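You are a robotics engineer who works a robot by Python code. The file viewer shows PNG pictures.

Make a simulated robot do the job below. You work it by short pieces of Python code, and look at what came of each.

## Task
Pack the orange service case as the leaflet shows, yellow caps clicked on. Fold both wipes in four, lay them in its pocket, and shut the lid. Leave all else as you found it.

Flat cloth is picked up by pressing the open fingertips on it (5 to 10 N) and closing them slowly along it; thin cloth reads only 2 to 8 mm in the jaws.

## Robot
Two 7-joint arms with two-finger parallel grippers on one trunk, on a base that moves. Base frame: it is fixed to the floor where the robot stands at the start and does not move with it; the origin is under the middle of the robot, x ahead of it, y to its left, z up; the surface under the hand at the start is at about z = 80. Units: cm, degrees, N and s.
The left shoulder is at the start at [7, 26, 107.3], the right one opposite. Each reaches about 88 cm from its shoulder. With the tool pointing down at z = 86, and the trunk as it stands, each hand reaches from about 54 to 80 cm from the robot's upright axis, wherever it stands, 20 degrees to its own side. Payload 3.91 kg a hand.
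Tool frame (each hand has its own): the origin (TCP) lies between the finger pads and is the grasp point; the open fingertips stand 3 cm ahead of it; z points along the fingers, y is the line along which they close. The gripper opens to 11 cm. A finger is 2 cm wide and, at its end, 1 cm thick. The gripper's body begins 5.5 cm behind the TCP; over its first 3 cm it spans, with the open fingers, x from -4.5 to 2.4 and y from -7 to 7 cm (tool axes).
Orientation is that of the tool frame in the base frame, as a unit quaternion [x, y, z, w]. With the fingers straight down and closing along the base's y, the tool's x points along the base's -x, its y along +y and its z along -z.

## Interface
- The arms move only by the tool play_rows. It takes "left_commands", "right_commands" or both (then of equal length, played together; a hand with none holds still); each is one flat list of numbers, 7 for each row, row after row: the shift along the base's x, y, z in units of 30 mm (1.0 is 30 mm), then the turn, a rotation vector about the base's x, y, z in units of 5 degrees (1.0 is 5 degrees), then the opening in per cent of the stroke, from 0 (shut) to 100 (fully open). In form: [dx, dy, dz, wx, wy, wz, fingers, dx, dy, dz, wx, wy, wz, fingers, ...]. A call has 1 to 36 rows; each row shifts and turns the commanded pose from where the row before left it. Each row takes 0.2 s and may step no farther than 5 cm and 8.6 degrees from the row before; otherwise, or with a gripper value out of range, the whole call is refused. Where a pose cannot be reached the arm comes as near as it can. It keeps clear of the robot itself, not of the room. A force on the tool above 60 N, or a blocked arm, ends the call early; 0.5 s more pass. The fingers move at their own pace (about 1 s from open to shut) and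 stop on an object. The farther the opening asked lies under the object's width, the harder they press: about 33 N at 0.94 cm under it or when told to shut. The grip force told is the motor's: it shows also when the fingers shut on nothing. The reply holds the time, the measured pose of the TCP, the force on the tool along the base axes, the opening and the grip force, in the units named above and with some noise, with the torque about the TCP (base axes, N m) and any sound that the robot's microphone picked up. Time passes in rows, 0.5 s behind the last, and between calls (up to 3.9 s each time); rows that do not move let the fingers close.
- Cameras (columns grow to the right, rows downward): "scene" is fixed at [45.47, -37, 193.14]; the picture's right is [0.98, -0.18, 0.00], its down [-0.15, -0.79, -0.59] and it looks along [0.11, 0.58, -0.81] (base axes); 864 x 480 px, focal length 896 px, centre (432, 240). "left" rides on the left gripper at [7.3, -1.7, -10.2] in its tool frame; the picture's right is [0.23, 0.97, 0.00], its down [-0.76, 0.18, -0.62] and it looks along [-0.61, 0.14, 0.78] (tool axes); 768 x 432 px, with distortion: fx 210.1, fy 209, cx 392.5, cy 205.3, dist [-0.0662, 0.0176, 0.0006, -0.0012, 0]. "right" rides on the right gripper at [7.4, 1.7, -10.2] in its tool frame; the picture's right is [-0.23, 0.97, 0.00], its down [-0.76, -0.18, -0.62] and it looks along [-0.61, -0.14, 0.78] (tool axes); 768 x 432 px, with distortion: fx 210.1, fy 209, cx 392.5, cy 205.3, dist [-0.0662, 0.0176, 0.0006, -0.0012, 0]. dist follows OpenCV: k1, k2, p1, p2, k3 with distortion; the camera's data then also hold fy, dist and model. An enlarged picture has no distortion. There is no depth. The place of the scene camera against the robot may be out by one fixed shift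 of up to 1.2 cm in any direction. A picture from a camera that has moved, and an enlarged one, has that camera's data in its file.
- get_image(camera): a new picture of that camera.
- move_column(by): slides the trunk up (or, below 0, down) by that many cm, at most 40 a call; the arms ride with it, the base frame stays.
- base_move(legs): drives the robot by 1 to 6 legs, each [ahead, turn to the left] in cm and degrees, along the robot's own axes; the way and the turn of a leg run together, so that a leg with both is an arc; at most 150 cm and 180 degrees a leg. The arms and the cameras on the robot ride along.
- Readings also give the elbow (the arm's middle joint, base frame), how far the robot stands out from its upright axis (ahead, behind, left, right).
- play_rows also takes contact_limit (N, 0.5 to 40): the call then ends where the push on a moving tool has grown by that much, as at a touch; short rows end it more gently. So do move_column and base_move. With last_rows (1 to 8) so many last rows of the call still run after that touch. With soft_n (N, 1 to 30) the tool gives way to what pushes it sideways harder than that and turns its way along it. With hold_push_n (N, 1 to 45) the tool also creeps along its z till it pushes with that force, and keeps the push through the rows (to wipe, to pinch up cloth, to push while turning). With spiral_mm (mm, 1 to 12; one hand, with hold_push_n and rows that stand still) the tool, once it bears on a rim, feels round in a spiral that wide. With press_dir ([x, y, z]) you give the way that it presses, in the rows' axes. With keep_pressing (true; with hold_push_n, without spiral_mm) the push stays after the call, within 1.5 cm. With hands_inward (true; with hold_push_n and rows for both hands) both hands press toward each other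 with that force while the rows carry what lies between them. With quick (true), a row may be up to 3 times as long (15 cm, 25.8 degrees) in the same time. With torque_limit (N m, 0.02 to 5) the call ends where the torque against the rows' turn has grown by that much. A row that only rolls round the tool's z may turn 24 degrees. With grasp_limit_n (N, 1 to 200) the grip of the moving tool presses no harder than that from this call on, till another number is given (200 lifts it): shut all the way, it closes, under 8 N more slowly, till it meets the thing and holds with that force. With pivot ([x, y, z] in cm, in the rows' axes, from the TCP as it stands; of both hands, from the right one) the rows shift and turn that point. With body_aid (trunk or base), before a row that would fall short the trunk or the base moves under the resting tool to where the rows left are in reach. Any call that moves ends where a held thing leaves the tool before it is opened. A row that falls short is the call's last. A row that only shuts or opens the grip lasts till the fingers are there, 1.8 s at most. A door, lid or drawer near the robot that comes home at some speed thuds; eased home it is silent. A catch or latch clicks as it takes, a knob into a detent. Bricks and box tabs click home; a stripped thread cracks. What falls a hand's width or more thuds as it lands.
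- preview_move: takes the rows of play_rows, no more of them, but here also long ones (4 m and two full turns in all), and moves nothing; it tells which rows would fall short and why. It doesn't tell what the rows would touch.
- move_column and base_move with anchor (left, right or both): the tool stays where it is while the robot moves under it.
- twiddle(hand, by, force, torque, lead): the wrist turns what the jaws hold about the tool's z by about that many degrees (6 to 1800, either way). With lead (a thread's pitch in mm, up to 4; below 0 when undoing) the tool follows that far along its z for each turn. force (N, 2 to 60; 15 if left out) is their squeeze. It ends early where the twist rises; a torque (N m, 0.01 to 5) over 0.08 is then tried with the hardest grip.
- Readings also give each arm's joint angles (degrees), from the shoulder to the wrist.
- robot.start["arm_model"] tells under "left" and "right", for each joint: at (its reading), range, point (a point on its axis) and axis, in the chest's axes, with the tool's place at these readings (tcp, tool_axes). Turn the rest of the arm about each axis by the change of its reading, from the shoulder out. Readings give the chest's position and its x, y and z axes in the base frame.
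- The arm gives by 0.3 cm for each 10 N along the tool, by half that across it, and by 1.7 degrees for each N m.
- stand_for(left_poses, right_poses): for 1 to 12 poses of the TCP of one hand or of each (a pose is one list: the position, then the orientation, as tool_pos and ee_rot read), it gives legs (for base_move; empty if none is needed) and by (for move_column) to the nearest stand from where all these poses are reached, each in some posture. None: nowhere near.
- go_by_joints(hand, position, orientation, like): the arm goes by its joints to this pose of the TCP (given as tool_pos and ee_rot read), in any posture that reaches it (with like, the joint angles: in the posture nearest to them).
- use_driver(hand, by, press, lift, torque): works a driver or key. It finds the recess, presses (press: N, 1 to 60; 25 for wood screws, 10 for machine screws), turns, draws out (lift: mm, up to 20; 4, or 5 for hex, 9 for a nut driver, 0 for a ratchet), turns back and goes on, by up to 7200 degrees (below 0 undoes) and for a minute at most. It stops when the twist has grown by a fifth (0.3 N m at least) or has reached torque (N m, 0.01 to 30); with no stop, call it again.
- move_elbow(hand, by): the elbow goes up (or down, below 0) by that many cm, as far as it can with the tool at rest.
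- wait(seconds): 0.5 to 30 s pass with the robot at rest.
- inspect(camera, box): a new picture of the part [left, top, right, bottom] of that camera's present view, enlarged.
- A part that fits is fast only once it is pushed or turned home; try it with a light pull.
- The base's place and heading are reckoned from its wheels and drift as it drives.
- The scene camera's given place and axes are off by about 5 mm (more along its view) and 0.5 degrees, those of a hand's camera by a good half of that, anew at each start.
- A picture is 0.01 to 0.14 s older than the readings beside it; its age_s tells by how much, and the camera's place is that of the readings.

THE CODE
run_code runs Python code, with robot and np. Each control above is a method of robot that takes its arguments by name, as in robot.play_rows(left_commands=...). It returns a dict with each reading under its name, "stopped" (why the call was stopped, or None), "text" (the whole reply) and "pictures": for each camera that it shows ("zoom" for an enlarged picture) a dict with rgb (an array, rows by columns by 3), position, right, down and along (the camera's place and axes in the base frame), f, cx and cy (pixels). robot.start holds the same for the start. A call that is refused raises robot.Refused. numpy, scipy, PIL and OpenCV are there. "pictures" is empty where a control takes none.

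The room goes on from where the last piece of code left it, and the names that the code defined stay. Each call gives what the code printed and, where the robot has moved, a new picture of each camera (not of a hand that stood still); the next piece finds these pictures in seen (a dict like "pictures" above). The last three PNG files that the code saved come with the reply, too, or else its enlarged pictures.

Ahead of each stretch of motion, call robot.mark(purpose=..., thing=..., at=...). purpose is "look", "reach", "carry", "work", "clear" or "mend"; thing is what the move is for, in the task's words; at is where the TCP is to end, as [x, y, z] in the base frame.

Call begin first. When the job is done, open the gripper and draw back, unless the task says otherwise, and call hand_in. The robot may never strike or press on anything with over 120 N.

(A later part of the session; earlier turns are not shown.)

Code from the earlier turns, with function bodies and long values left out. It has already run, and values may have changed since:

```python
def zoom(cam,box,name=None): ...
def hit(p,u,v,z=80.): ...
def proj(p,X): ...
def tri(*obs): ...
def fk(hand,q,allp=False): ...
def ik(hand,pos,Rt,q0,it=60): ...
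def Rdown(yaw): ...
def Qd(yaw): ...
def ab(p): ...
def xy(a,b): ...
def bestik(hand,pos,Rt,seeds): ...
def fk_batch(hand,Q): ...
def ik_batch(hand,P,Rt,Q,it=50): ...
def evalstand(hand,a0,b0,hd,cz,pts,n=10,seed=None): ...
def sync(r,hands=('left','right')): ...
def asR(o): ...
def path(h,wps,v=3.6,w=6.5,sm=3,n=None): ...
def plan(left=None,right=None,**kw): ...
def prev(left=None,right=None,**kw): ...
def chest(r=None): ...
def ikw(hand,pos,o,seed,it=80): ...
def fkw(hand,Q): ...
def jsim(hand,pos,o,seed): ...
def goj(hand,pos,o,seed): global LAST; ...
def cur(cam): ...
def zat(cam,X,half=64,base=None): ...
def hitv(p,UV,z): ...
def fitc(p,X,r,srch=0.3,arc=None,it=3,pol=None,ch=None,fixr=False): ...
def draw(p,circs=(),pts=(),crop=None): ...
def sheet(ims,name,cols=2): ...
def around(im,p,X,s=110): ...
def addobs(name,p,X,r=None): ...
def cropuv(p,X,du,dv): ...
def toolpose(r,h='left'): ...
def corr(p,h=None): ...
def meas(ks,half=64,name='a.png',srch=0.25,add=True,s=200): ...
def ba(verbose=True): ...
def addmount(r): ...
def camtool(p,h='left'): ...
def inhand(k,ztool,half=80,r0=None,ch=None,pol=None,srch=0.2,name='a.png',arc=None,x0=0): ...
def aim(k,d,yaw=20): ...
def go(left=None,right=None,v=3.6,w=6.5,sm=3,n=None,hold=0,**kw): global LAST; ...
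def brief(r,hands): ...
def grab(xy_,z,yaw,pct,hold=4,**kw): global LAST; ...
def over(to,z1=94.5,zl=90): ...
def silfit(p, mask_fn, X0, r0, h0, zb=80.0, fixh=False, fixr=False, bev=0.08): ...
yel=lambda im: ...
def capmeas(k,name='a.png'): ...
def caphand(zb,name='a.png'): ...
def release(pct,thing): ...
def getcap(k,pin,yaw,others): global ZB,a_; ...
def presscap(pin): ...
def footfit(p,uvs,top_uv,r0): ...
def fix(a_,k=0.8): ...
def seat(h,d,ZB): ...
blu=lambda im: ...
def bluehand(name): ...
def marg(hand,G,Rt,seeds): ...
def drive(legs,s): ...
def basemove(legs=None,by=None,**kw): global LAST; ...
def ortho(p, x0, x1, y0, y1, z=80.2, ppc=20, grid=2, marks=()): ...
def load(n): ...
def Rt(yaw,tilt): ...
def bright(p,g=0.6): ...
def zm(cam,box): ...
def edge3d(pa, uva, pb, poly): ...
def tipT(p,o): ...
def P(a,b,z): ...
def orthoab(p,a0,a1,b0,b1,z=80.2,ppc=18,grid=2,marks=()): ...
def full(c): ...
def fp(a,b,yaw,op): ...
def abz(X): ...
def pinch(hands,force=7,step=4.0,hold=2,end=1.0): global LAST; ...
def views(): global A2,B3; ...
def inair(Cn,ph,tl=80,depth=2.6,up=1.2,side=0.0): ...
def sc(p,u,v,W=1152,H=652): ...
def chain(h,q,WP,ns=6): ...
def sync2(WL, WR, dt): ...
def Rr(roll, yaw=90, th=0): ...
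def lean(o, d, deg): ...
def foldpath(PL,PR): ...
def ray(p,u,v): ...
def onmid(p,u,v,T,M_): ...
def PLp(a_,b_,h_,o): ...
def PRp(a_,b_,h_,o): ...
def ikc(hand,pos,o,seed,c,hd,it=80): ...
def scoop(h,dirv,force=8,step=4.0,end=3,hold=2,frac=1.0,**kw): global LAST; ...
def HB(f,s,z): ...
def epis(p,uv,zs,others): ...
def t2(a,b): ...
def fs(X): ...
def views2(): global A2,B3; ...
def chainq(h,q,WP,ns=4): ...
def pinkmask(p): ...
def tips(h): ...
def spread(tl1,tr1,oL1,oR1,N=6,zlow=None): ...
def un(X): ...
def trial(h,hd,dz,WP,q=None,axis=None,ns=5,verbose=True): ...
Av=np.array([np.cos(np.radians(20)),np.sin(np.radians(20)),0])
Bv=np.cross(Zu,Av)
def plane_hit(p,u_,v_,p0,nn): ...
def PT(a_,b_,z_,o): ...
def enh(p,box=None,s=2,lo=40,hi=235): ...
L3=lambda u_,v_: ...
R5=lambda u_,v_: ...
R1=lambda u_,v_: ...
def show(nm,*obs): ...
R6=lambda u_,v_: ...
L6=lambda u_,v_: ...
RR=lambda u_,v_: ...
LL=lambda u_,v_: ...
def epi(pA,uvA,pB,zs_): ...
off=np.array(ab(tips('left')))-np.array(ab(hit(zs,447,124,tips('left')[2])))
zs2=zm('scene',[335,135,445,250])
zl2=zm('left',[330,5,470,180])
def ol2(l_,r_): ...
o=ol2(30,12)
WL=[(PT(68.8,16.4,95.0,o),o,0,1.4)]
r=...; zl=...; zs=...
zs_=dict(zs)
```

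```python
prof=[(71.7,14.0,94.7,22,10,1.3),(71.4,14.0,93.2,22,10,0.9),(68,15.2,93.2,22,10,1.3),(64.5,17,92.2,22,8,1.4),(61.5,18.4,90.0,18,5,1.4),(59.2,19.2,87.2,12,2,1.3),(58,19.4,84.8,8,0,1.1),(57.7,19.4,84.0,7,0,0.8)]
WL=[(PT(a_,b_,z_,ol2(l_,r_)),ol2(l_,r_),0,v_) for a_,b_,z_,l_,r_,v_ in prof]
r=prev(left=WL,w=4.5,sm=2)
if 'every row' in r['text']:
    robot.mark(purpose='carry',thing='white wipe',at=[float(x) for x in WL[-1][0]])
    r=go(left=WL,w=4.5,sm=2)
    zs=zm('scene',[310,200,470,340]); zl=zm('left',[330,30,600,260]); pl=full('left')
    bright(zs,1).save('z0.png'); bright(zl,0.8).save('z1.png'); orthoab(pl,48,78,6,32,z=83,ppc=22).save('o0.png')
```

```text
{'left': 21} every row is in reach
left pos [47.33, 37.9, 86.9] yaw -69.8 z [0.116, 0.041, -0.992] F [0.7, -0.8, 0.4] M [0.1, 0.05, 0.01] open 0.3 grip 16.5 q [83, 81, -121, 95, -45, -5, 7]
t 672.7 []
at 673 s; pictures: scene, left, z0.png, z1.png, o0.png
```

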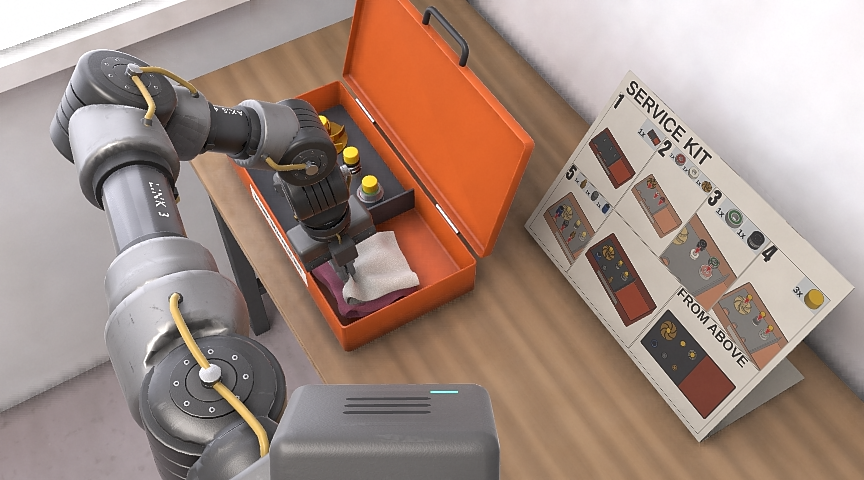

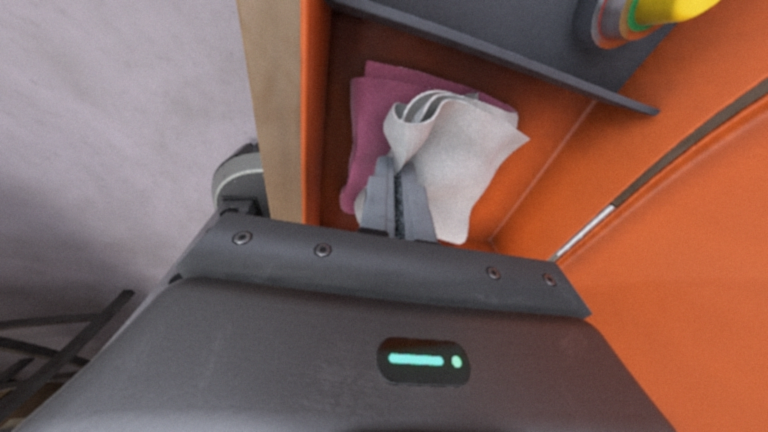

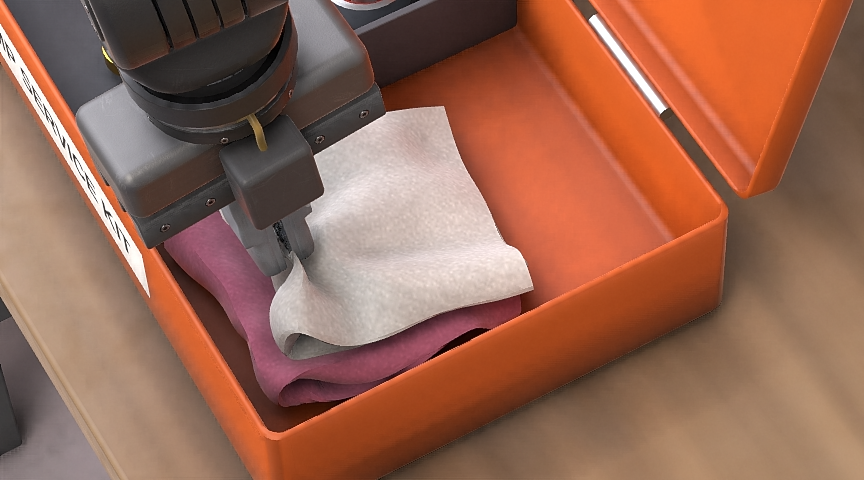

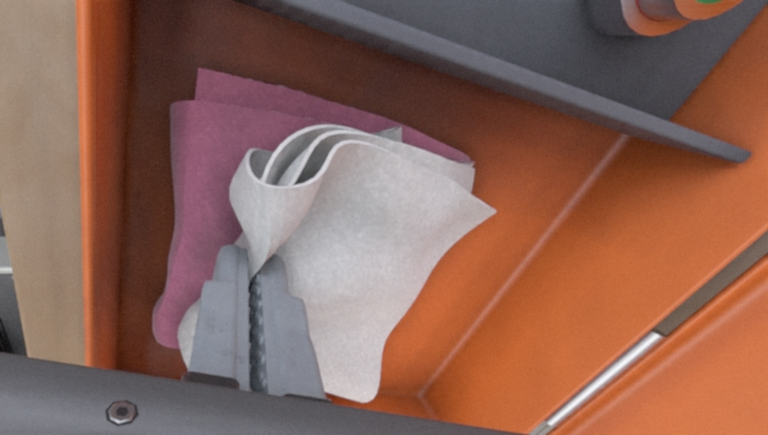

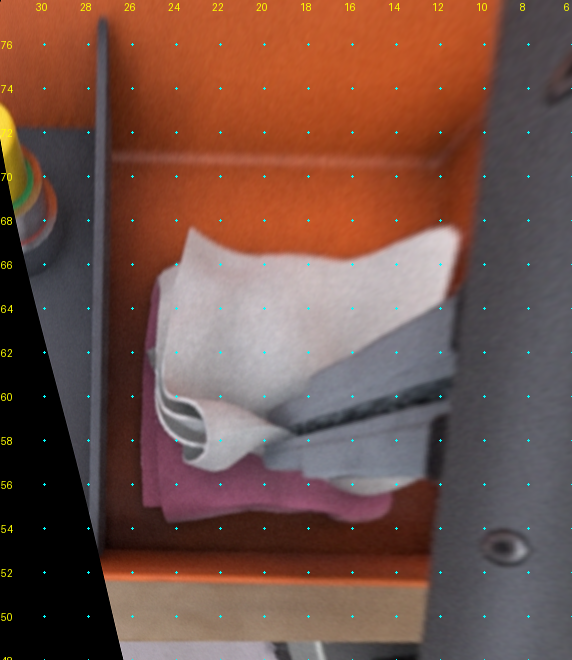

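```python
zl=zm('left',[375,70,540,190]); enh(zl,None,1.6,20,220).save('z1.png')
zs=zm('scene',[330,228,430,315]); enh(zs,None,1.3,20,240).save('z0.png')
print(np.round(ab(zl['position']),1),zl['position'][2])
```

```text
[54.6 26.4] 96.65706903092556
at 673 s; pictures: z1.png, z0.png
```

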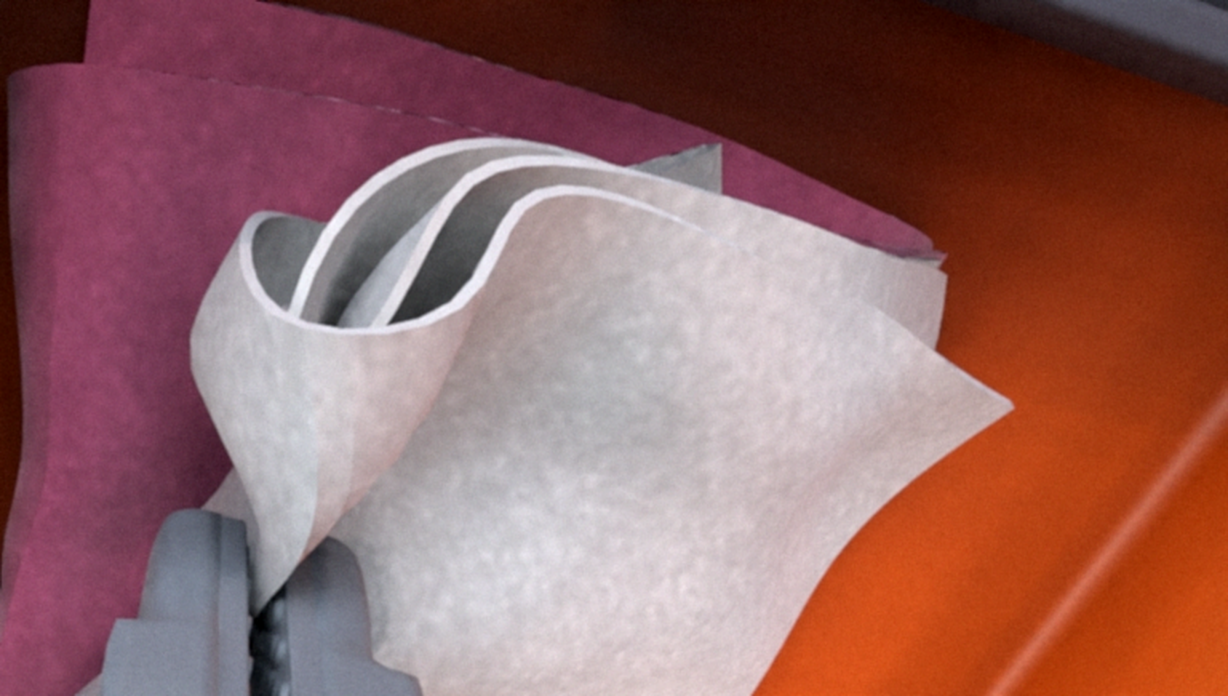

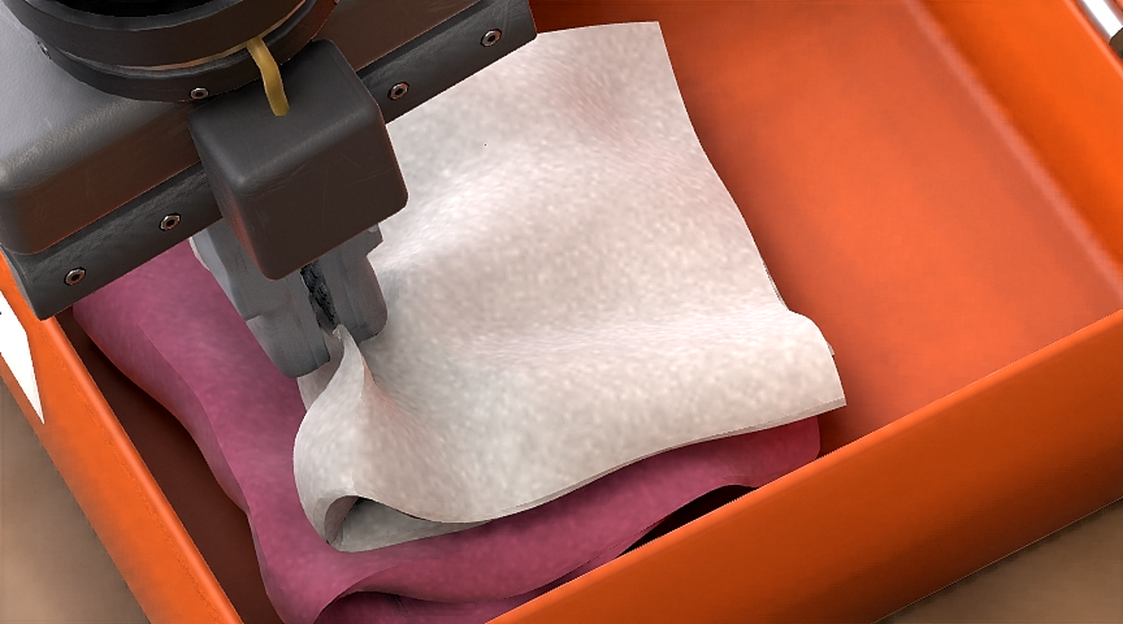

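```python
prof=[(59.2,19.3,87.3,10,0,1.4),(61.5,19.1,90.2,14,0,1.6),(65,18.8,92.4,18,0,1.6),(69,18.8,92.8,20,0,1.6),(71.3,19.2,92.3,20,0,1.2)]
WL=[(PT(a_,b_,z_,ol2(l_,r_)),ol2(l_,r_),0,v_) for a_,b_,z_,l_,r_,v_ in prof]
r=prev(left=WL,w=4.5,sm=2)
if 'every row' in r['text']:
    robot.mark(purpose='mend',thing='white wipe',at=[float(x) for x in WL[-1][0]])
    r=go(left=WL,w=4.5,sm=2)
    zs=zm('scene',[330,170,490,320]); zl=zm('left',[260,0,500,230])
    bright(zs,0.9).save('z0.png'); bright(zl,0.9).save('z1.png')
```

```text
{'left': 13} every row is in reach
left pos [59.48, 42.12, 95.1] yaw -69.9 z [0.321, 0.115, -0.94] F [0.5, -0.8, -0.1] M [0.08, 0.09, 0.04] open 0.3 grip 16.7 q [88, 76, -110, 90, -48, -3, 8]
t 675.9 []
at 676 s; pictures: scene, left, z0.png, z1.png
```

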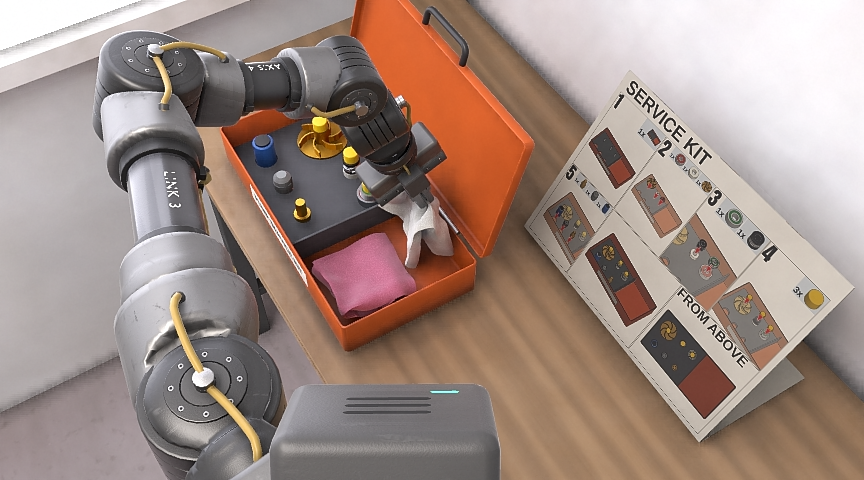

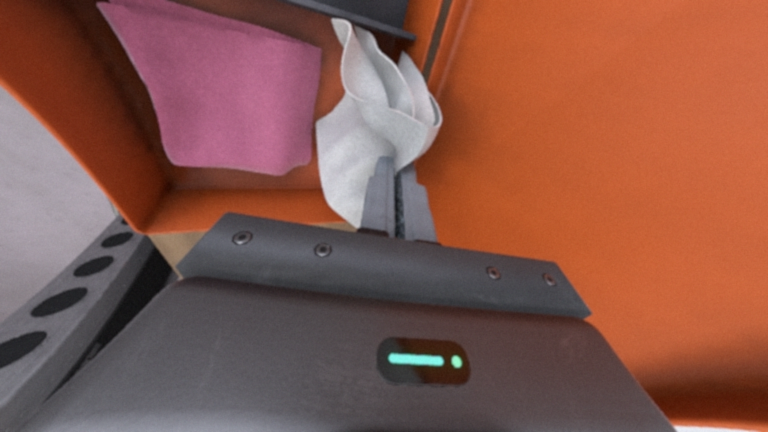

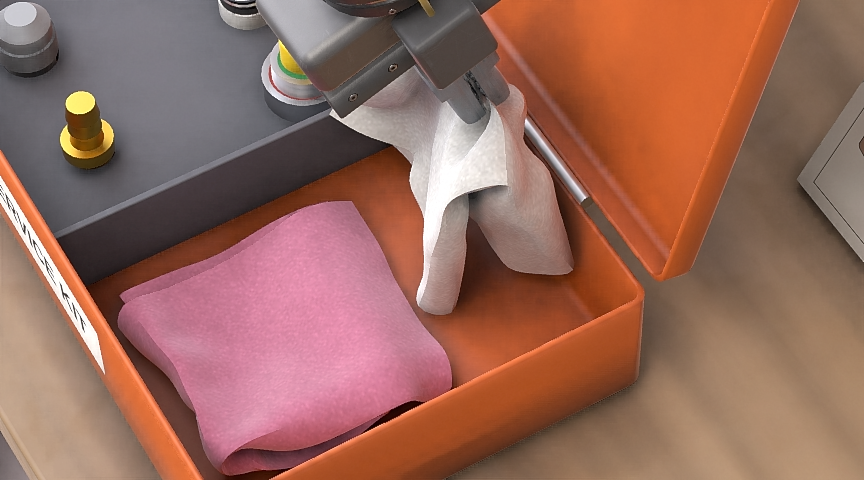

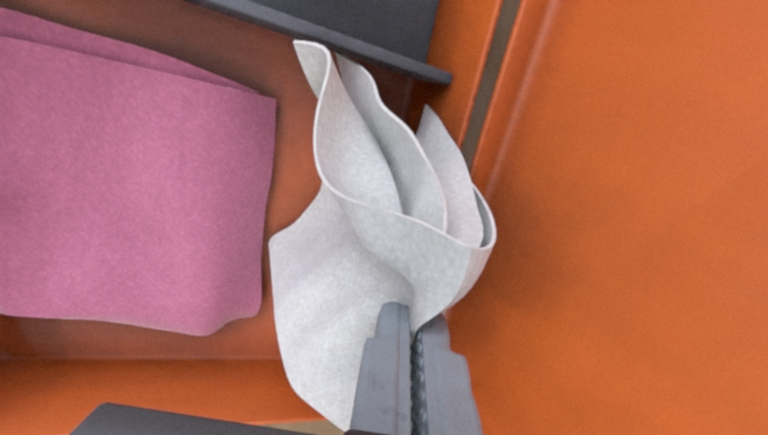

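```python
zs_=dict(zs); zs_['position']=np.array(zs['position'])+0.5*Av-0.3*Bv
show('tips check',(zs_,486,113),(zl,418,320)); print(np.round(ab(tips('left')),1),round(tips('left')[2],1))
show('F crease corner',(zs_,418,298),(zl,272,240)); show('F crease corner',(zs_,430,312),(zl,272,240))
show('F outer far',(zs_,331,114),(zl,294,41))
show('F hem bend',(zs_,412,160),(zl,322,183))
show('pink back far',(zs_,353,201),(zl,276,98)); show('pink back near',(zs_,451,385),(zl,260,313))
print('B crease',[np.round(ab(hit(zs_,571,272,z_)),1) for z_ in (80.6,81.5,82.5)])
print('F inner',[np.round(ab(hit(zl,337,55,z_)),1) for z_ in (82,83.5,85)],'B inner',[np.round(ab(hit(zl,426,105,z_)),1) for z_ in (82,83.5,85)])
```

```text
tips check [71.5 19.4] 91.7 [0.46 0.46]
[71.3 19.2] 92.3
F crease corner [67.  18.3] 81.2 [0.24 0.24]
F crease corner [67.2 17.9] 80.3 [0.08 0.08]
F outer far [67.3 26.9] 85.8 [0.29 0.29]
F hem bend [68.9 22.5] 85.9 [0.02 0.02]
pink back far [67.1 24.9] 81.3 [0.27 0.27]
pink back near [66.1 13.4] 80.9 [0.4 0.4]
B crease [array([74. , 16.3]), array([73.7, 15.8]), array([73.3, 15.2])]
F inner [array([69.8, 26.9]), array([69.5, 26.9]), array([69.2, 26.8])] B inner [array([74.5, 26.1]), array([73.8, 26.1]), array([73.2, 26.1])]
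at 676 s; pictures: none, as the robot has not moved
```

```python
prof=[(71.5,16.5,92.9,20,0,1.2),(71.6,14.2,92.8,20,0,1.2),(71.6,14.2,91.8,20,0,0.7),(71.6,17,90.8,20,0,1.0),(71.6,19.0,89.5,20,0,1.0)]
WL=[(PT(a_,b_,z_,ol2(l_,r_)),ol2(l_,r_),0,v_) for a_,b_,z_,l_,r_,v_ in prof]
r=prev(left=WL,w=4.5,sm=2)
if 'every row' in r['text']:
    robot.mark(purpose='mend',thing='white wipe',at=[float(x) for x in WL[-1][0]])
    r=go(left=WL,w=4.5,sm=2)
    zs=zm('scene',[330,170,490,320]); zl=zm('left',[260,0,500,230])
    bright(zs,0.9).save('z0.png'); bright(zl,0.9).save('z1.png')
```

```text
{'left': 13} every row is in reach
left pos [59.87, 42.01, 92.3] yaw -70.0 z [0.321, 0.115, -0.94] F [0.7, -0.8, 0.0] M [0.08, 0.11, 0.04] open 0.3 grip 16.9 q [86, 74, -114, 88, -43, -3, 8]
t 679.3 []
at 679 s; pictures: scene, left, z0.png, z1.png
```

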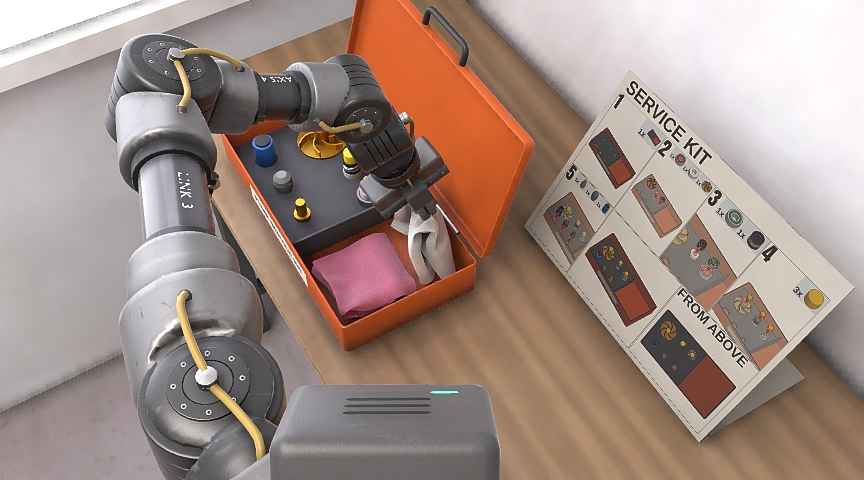

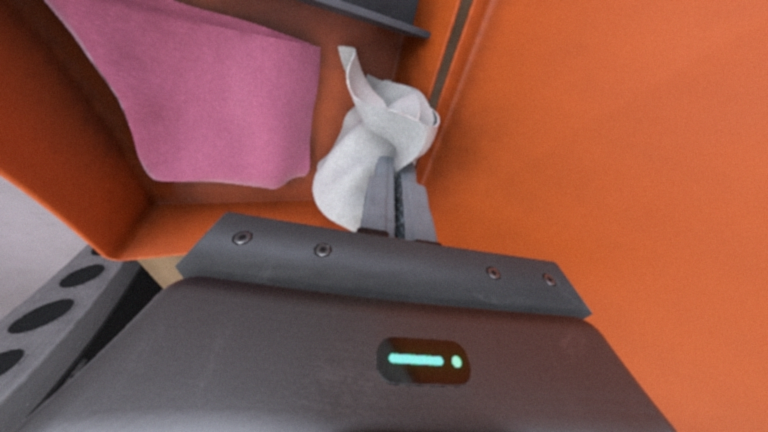

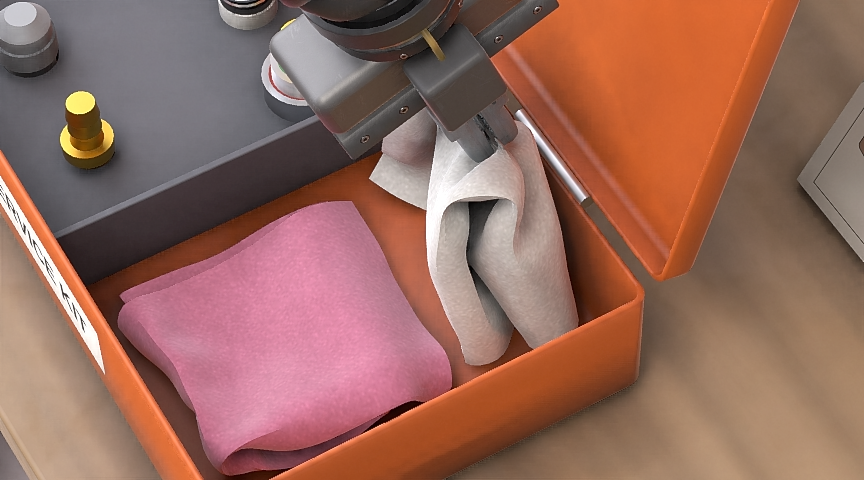

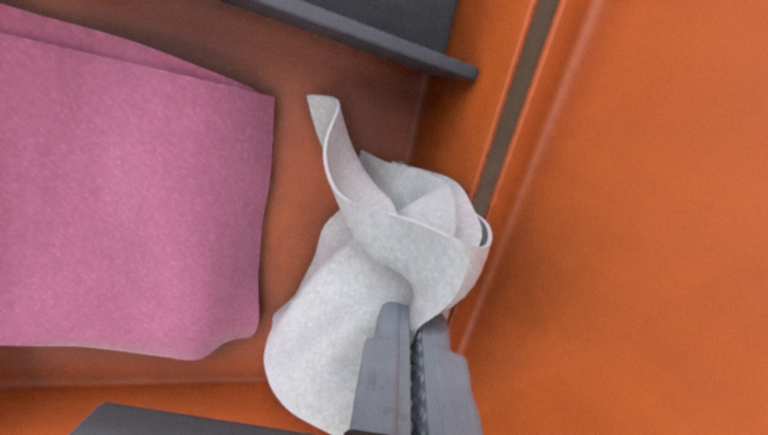

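```python
zs_=dict(zs); zs_['position']=np.array(zs['position'])+0.5*Av-0.3*Bv
show('F outer far',(zs_,369,179),(zl,307,95)); show('F outer bend',(zs_,383,152),(zl,338,97))
print('F crease',np.round(ab(hit(zs_,482,363,80.5)),1),'B crease',np.round(ab(hit(zs_,560,340,80.8)),1))
print('F inner',[np.round(ab(hit(zl,362,152,z_)),1) for z_ in (80.6,82,83.5)])
zl2=zm('left',[325,30,455,160]); enh(zl2,None,1.5,20,230).save('z1.png')
```

```text
F outer far [68.2 25.2] 81.9 [0.3 0.3]
F outer bend [69.2 25.4] 83.3 [0.3 0.3]
F crease [67.7 14. ] B crease [71.5 13.1]
F inner [array([71.4, 23.4]), array([71. , 23.6]), array([70.6, 23.8])]
at 679 s; pictures: z1.png
```

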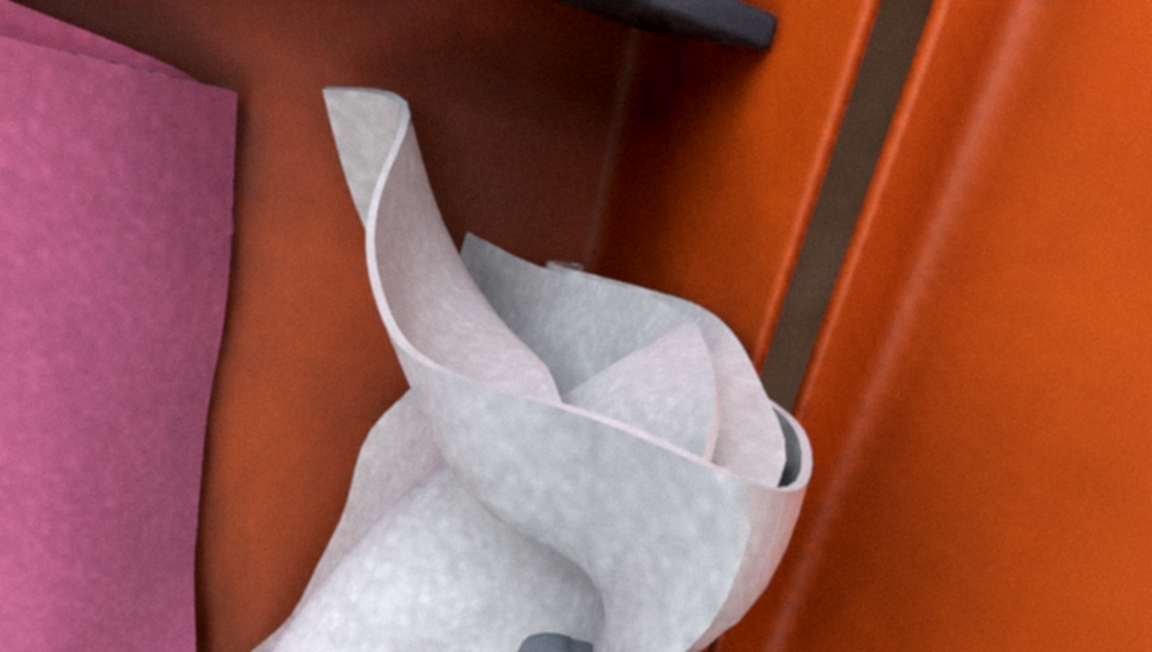

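```python
prof=[(70.3,19.3,88.6,20,0,0.9),(67.5,19.5,89.2,20,0,1.2),(64,19.5,89.2,20,0,1.3),(61,19.5,88.0,16,0,1.3),(58.7,19.5,86.1,10,0,1.2),(57.2,19.5,84.0,5,0,0.9)]
WL=[(PT(a_,b_,z_,ol2(l_,r_)),ol2(l_,r_),0,v_) for a_,b_,z_,l_,r_,v_ in prof]
r=prev(left=WL,w=4.5,sm=2)
if 'every row' in r['text']:
    robot.mark(purpose='mend',thing='white wipe',at=[float(x) for x in WL[-1][0]])
    r=go(left=WL,w=4.5,sm=2)
    zs=zm('scene',[310,210,450,330]); zl=zm('left',[345,55,565,220]); pl=full('left')
    enh(zs,None,1.3,20,240).save('z0.png'); enh(zl,None,1.6,20,220).save('z1.png'); orthoab(pl,48,78,6,32,z=82.5,ppc=22).save('o0.png')
```

```text
{'left': 16} every row is in reach
left pos [46.86, 37.82, 86.94] yaw -70.0 z [0.082, 0.033, -0.996] F [0.3, -0.6, 0.3] M [0.09, 0.02, 0.01] open 0.3 grip 17.0 q [82, 80, -119, 95, -48, -5, 7]
t 683.0 []
at 683 s; pictures: scene, left, z0.png, z1.png, o0.png
```

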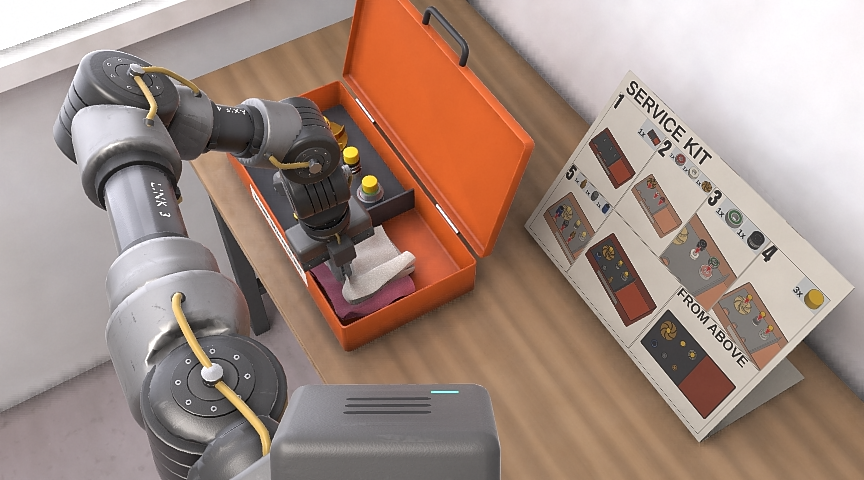

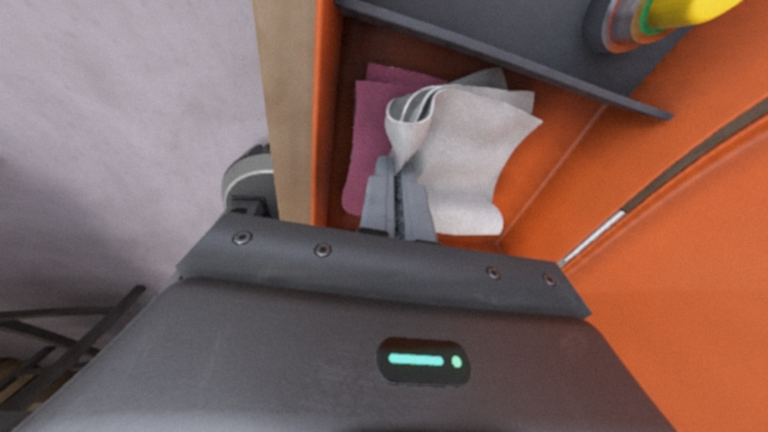

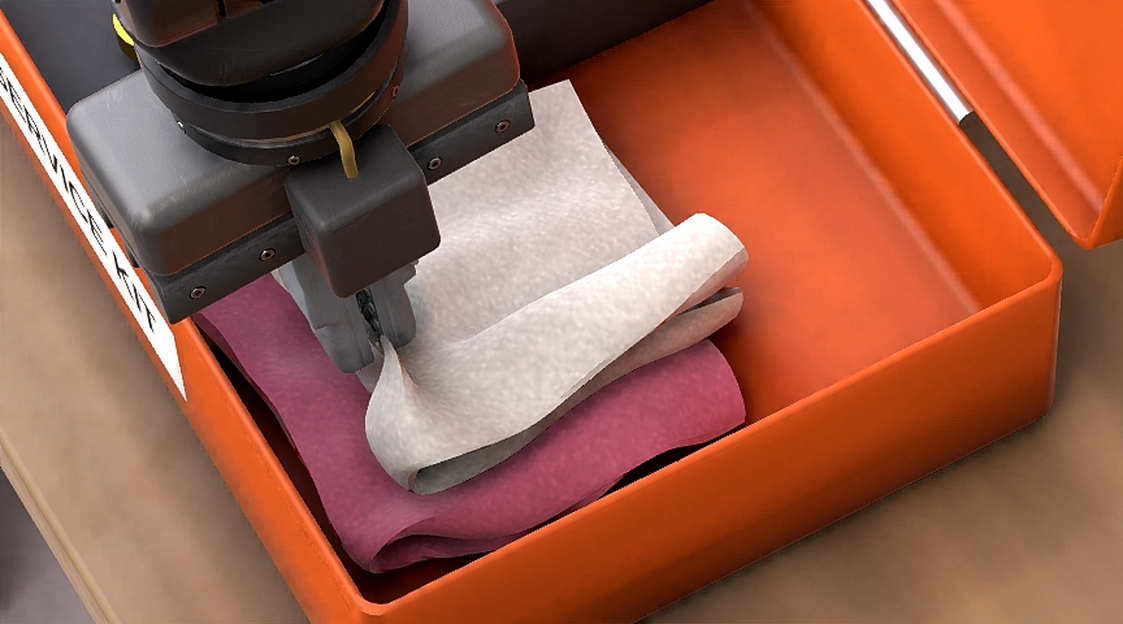

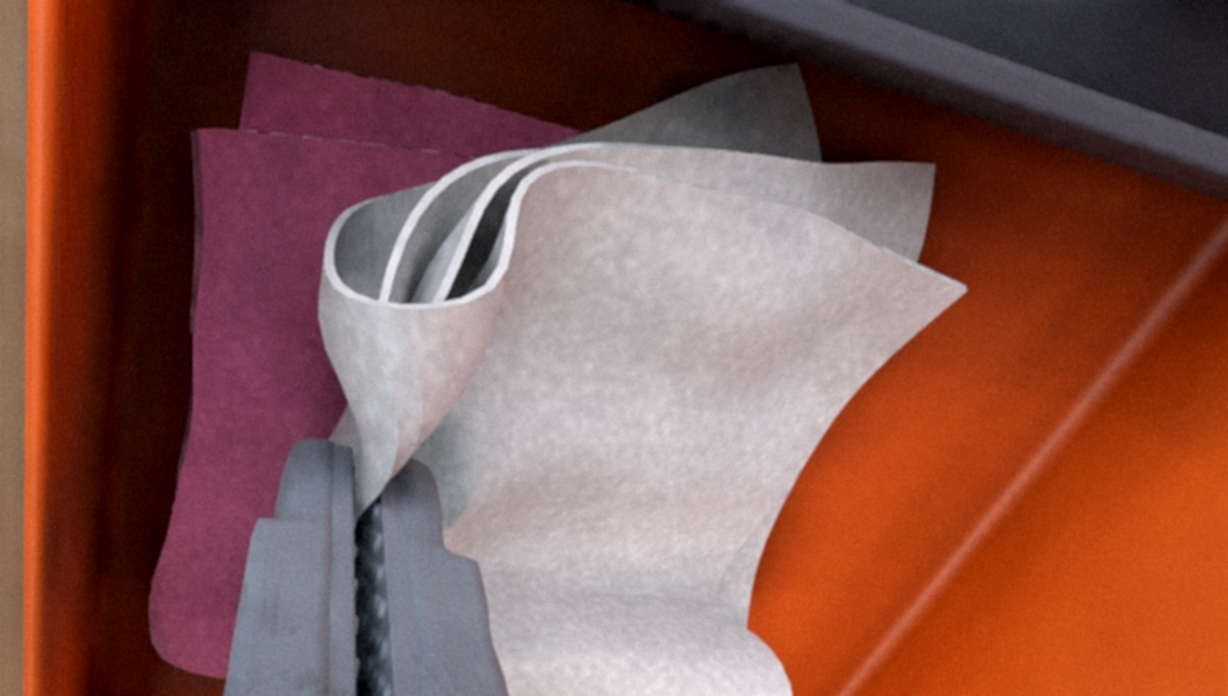

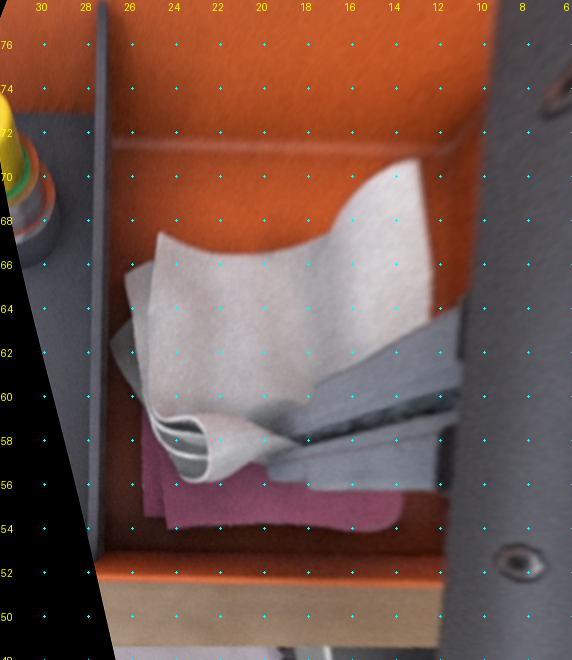

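```python
prof=[(59,19.4,86.8,8,4,1.2),(62,19.2,89.6,13,12,1.3),(65.5,19.0,91.0,16,24,1.3),(67,19.0,90.6,16,32,1.0)]
WL=[(PT(a_,b_,z_,ol2(l_,r_)),ol2(l_,r_),0,v_) for a_,b_,z_,l_,r_,v_ in prof]
r=prev(left=WL,w=4,sm=2)
if 'every row' in r['text']:
    robot.mark(purpose='mend',thing='white wipe',at=[float(x) for x in WL[-1][0]])
    r=go(left=WL,w=4,sm=2)
    zs=zm('scene',[320,170,480,320]); zl=zm('left',[260,0,520,230])
    bright(zs,0.9).save('z0.png'); bright(zl,0.9).save('z1.png')
```

```text
{'left': 12} every row is in reach
left pos [55.23, 42.04, 93.03] yaw -70.1 z [0.401, -0.414, -0.817] F [0.5, -0.6, 0.0] M [0.07, 0.09, 0.0] open 0.26 grip 17.1 q [81, 71, -115, 61, -49, 47, -11]
t 686.0 []
at 686 s; pictures: scene, left, z0.png, z1.png
```

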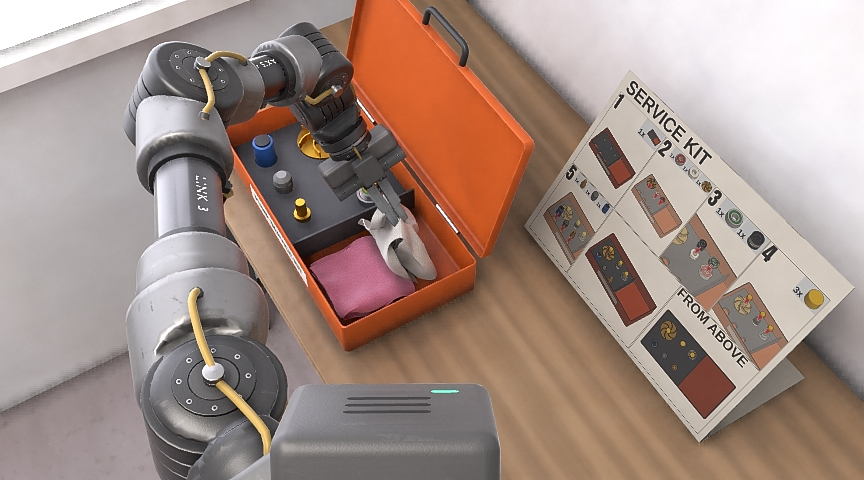

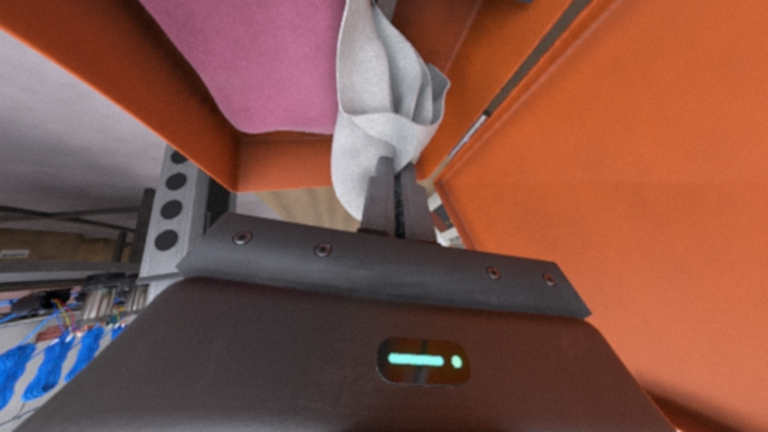

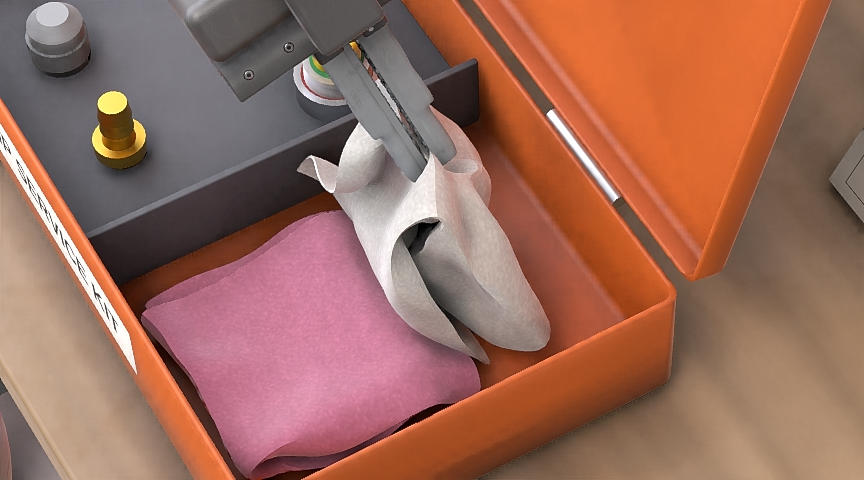

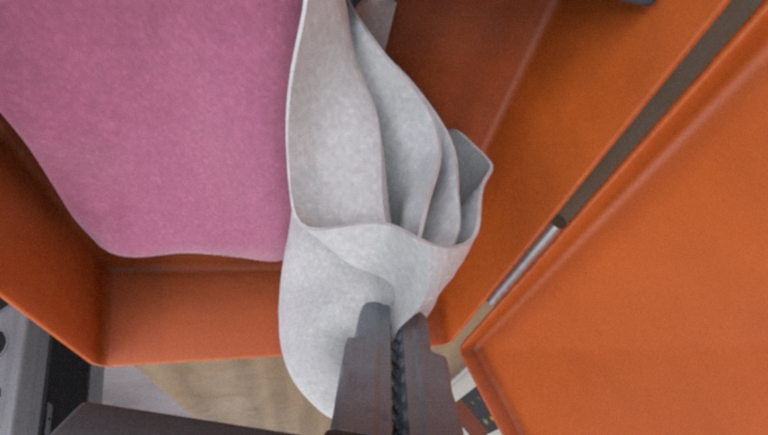

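```python
zs_=dict(zs); zs_['position']=np.array(zs['position'])+0.6*Av-0.2*Bv
show('tips check',(zs_,434,170),(zl,397,322)); print(np.round(ab(tips('left')),1),round(tips('left')[2],1))
for nm,uv in (('F far',(298,169)),('F hem bend',(333,192)),('F hem top',(358,128)),('F crease',(487,362)),('B crease',(545,345)),('ridge near',(438,220)),('ridge far',(452,125))):
    print(nm,[(z_,np.round(ab(hit(zs_,*uv,z_)),1).tolist()) for z_ in (81,83,85,87,89,91)])
print(np.round(ab(zl['position']),1),zl['position'][2])
zs2=zm('scene',[350,190,445,290]); enh(zs2,None,1.4,20,240).save('z0.png')
pl=full('left'); enh(pl,(250,0,520,230),4,20,220).save('z1.png')
```

```text
tips check [67.1 19.4] 90.3 [0.31 0.31]
[67. 19.] 90.6
F far [(81, [64.3, 29.1]), (83, [63.7, 27.7]), (85, [63.1, 26.3]), (87, [62.5, 24.9]), (89, [61.9, 23.4]), (91, [61.3, 22.0])]
F hem bend [(81, [65.1, 27.0]), (83, [64.5, 25.6]), (85, [63.9, 24.2]), (87, [63.3, 22.8]), (89, [62.6, 21.5]), (91, [62.0, 20.1])]
F hem top [(81, [68.1, 29.9]), (83, [67.4, 28.4]), (85, [66.7, 27.0]), (87, [66.1, 25.6]), (89, [65.4, 24.1]), (91, [64.7, 22.7])]
F crease [(81, [66.6, 14.5]), (83, [66.0, 13.4]), (85, [65.3, 12.2]), (87, [64.7, 11.0]), (89, [64.0, 9.9]), (91, [63.4, 8.7])]
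B crease [(81, [69.4, 14.0]), (83, [68.7, 12.8]), (85, [68.0, 11.7]), (87, [67.4, 10.5]), (89, [66.7, 9.4]), (91, [66.0, 8.2])]
ridge near [(81, [68.7, 22.9]), (83, [68.0, 21.6]), (85, [67.3, 20.3]), (87, [66.7, 19.0]), (89, [66.0, 17.7]), (91, [65.3, 16.3])]
ridge far [(81, [72.2, 27.7]), (83, [71.4, 26.3]), (85, [70.7, 24.9]), (87, [70.0, 23.5]), (89, [69.2, 22.1]), (91, [68.5, 20.7])]
[63.5 31.8] 97.14627366265067
at 686 s; pictures: z0.png, z1.png
```

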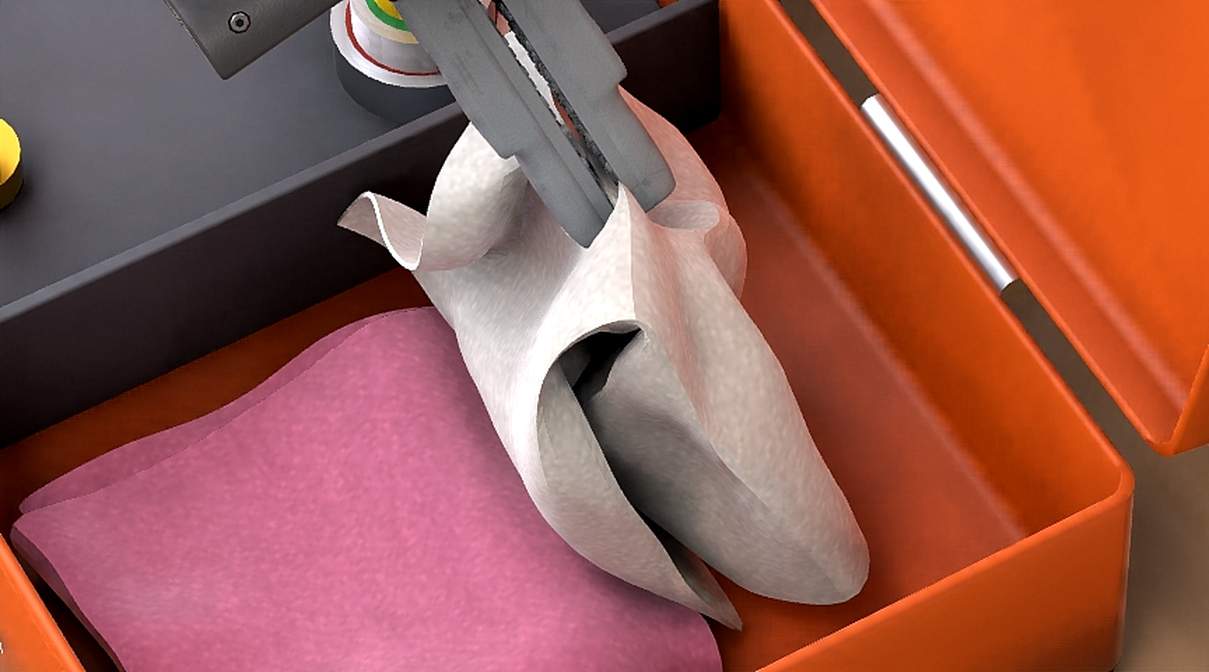

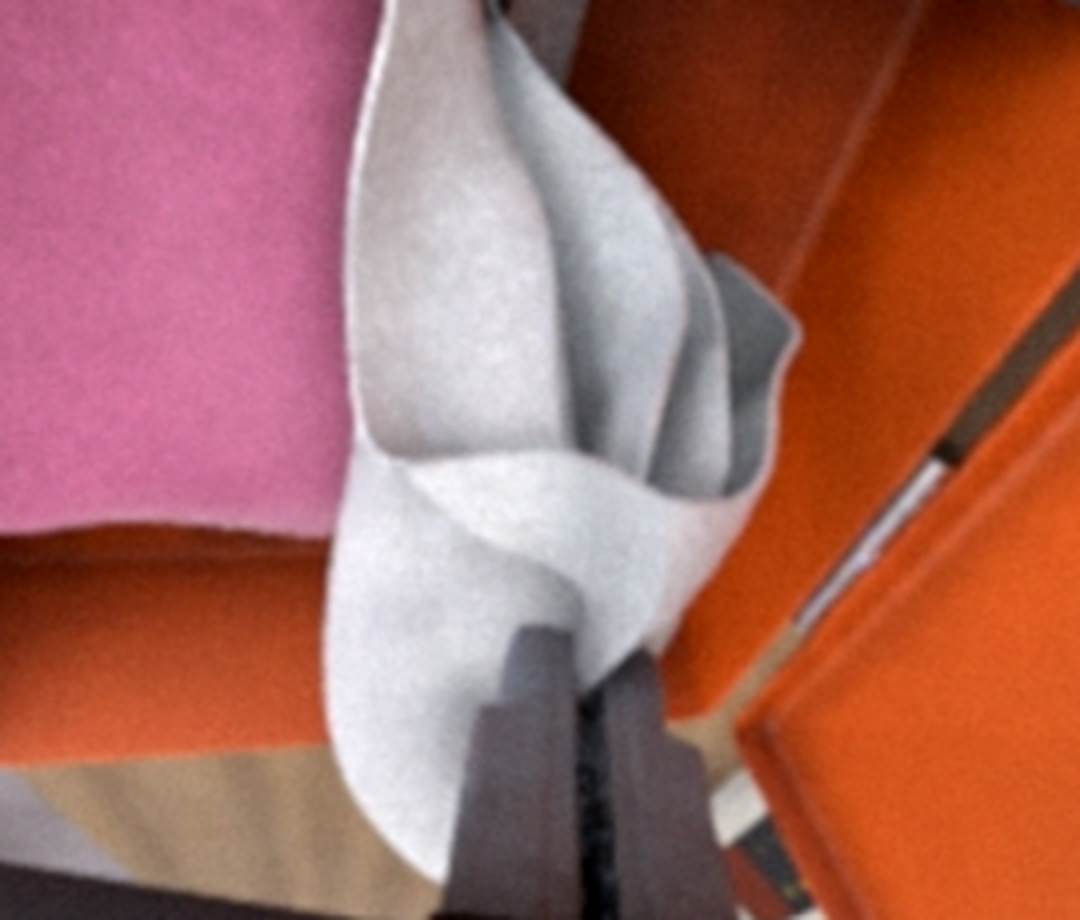

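```python
z2=dict(zs2); z2['position']=np.array(zs2['position'])+0.55*Av-0.45*Bv
def curve(pts,n=40):
    pts=np.array(pts,float); s=np.r_[0,np.cumsum(np.linalg.norm(np.diff(pts,axis=0),axis=1))]; t=np.linspace(0,s[-1],n); return np.c_[np.interp(t,s,pts[:,0]),np.interp(t,s,pts[:,1])]
Lc=curve([(305,0),(289,100),(289,180),(300,222),(330,227),(390,222),(440,246),(472,240),(481,195),(492,167),(470,140),(452,129)],200)
for uv in [(400,262),(425,245),(432,185),(470,125),(620,90),(660,122),(700,165),(735,225),(745,270)]:
    res=[tri((z2,uv[0]/1.4,uv[1]/1.4),(zl,*q)) for q in Lc]; e=np.array([r_[1][0] for r_ in res])
    idx=[i for i in range(len(e)) if e[i]<0.35 and e[i]==e[max(0,i-8):i+9].min()]
    print(uv,[(np.round(Lc[i]).astype(int).tolist(),np.round(ab(res[i][0]),1).tolist(),round(float(res[i][0][2]),1)) for i in idx], round(float(e.min()),2))
```

```text
(400, 262) [([289, 98], [63.8, 24.0], 85.4)] 0.21
(425, 245) [([305, 0], [64.7, 25.4], 83.6), ([289, 157], [63.8, 23.2], 86.8)] 0.0
(432, 185) [([304, 223], [64.0, 23.0], 89.0)] 0.01
(470, 125) [([355, 225], [65.3, 23.6], 89.6)] 0.02
(620, 90) [([454, 243], [68.6, 22.8], 89.6), ([481, 195], [69.3, 23.7], 88.5), ([480, 153], [69.4, 24.3], 87.5)] 0.0
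(660, 122) [([456, 243], [69.2, 22.0], 88.9), ([481, 195], [69.8, 23.0], 87.7), ([482, 155], [70.0, 23.6], 86.7)] 0.01
(700, 165) [([454, 243], [69.6, 21.1], 88.2), ([481, 195], [70.4, 22.1], 86.8), ([480, 153], [70.6, 22.8], 85.6)] 0.01
(735, 225) [([443, 245], [69.8, 19.9], 87.2), ([472, 142], [71.0, 22.0], 84.1)] 0.01
(745, 270) [([431, 242], [69.7, 19.2], 86.5), ([461, 135], [71.0, 21.5], 83.0)] 0.02
at 686 s; pictures: none, as the robot has not moved
```

```python
prof=[(68.5,17.8,93.2,18,32,1.3),(71.2,15.2,93.3,20,32,1.3),(71.4,15.0,91.6,20,32,0.8),(71.4,16.8,90.2,20,32,0.9)]
WL=[(PT(a_,b_,z_,ol2(l_,r_)),ol2(l_,r_),0,v_) for a_,b_,z_,l_,r_,v_ in prof]
r=prev(left=WL,w=4,sm=2)
if 'every row' in r['text']:
    robot.mark(purpose='mend',thing='white wipe',at=[float(x) for x in WL[-1][0]])
    r=go(left=WL,w=4,sm=2)
    zs=zm('scene',[360,190,480,310]); zl=zm('left',[260,0,520,230])
    enh(zs,None,1.4,20,240).save('z0.png'); enh(zl,None,1.4,20,220).save('z1.png')
```

```text
{'left': 11} every row is in reach
left pos [60.05, 41.47, 92.57] yaw -70.0 z [0.453, -0.4, -0.797] F [0.5, -0.8, -0.2] M [0.06, 0.07, 0.01] open 0.26 grip 16.8 q [78, 68, -110, 60, -44, 45, -7]
t 688.9 []
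at 689 s; pictures: scene, left, z0.png, z1.png
```

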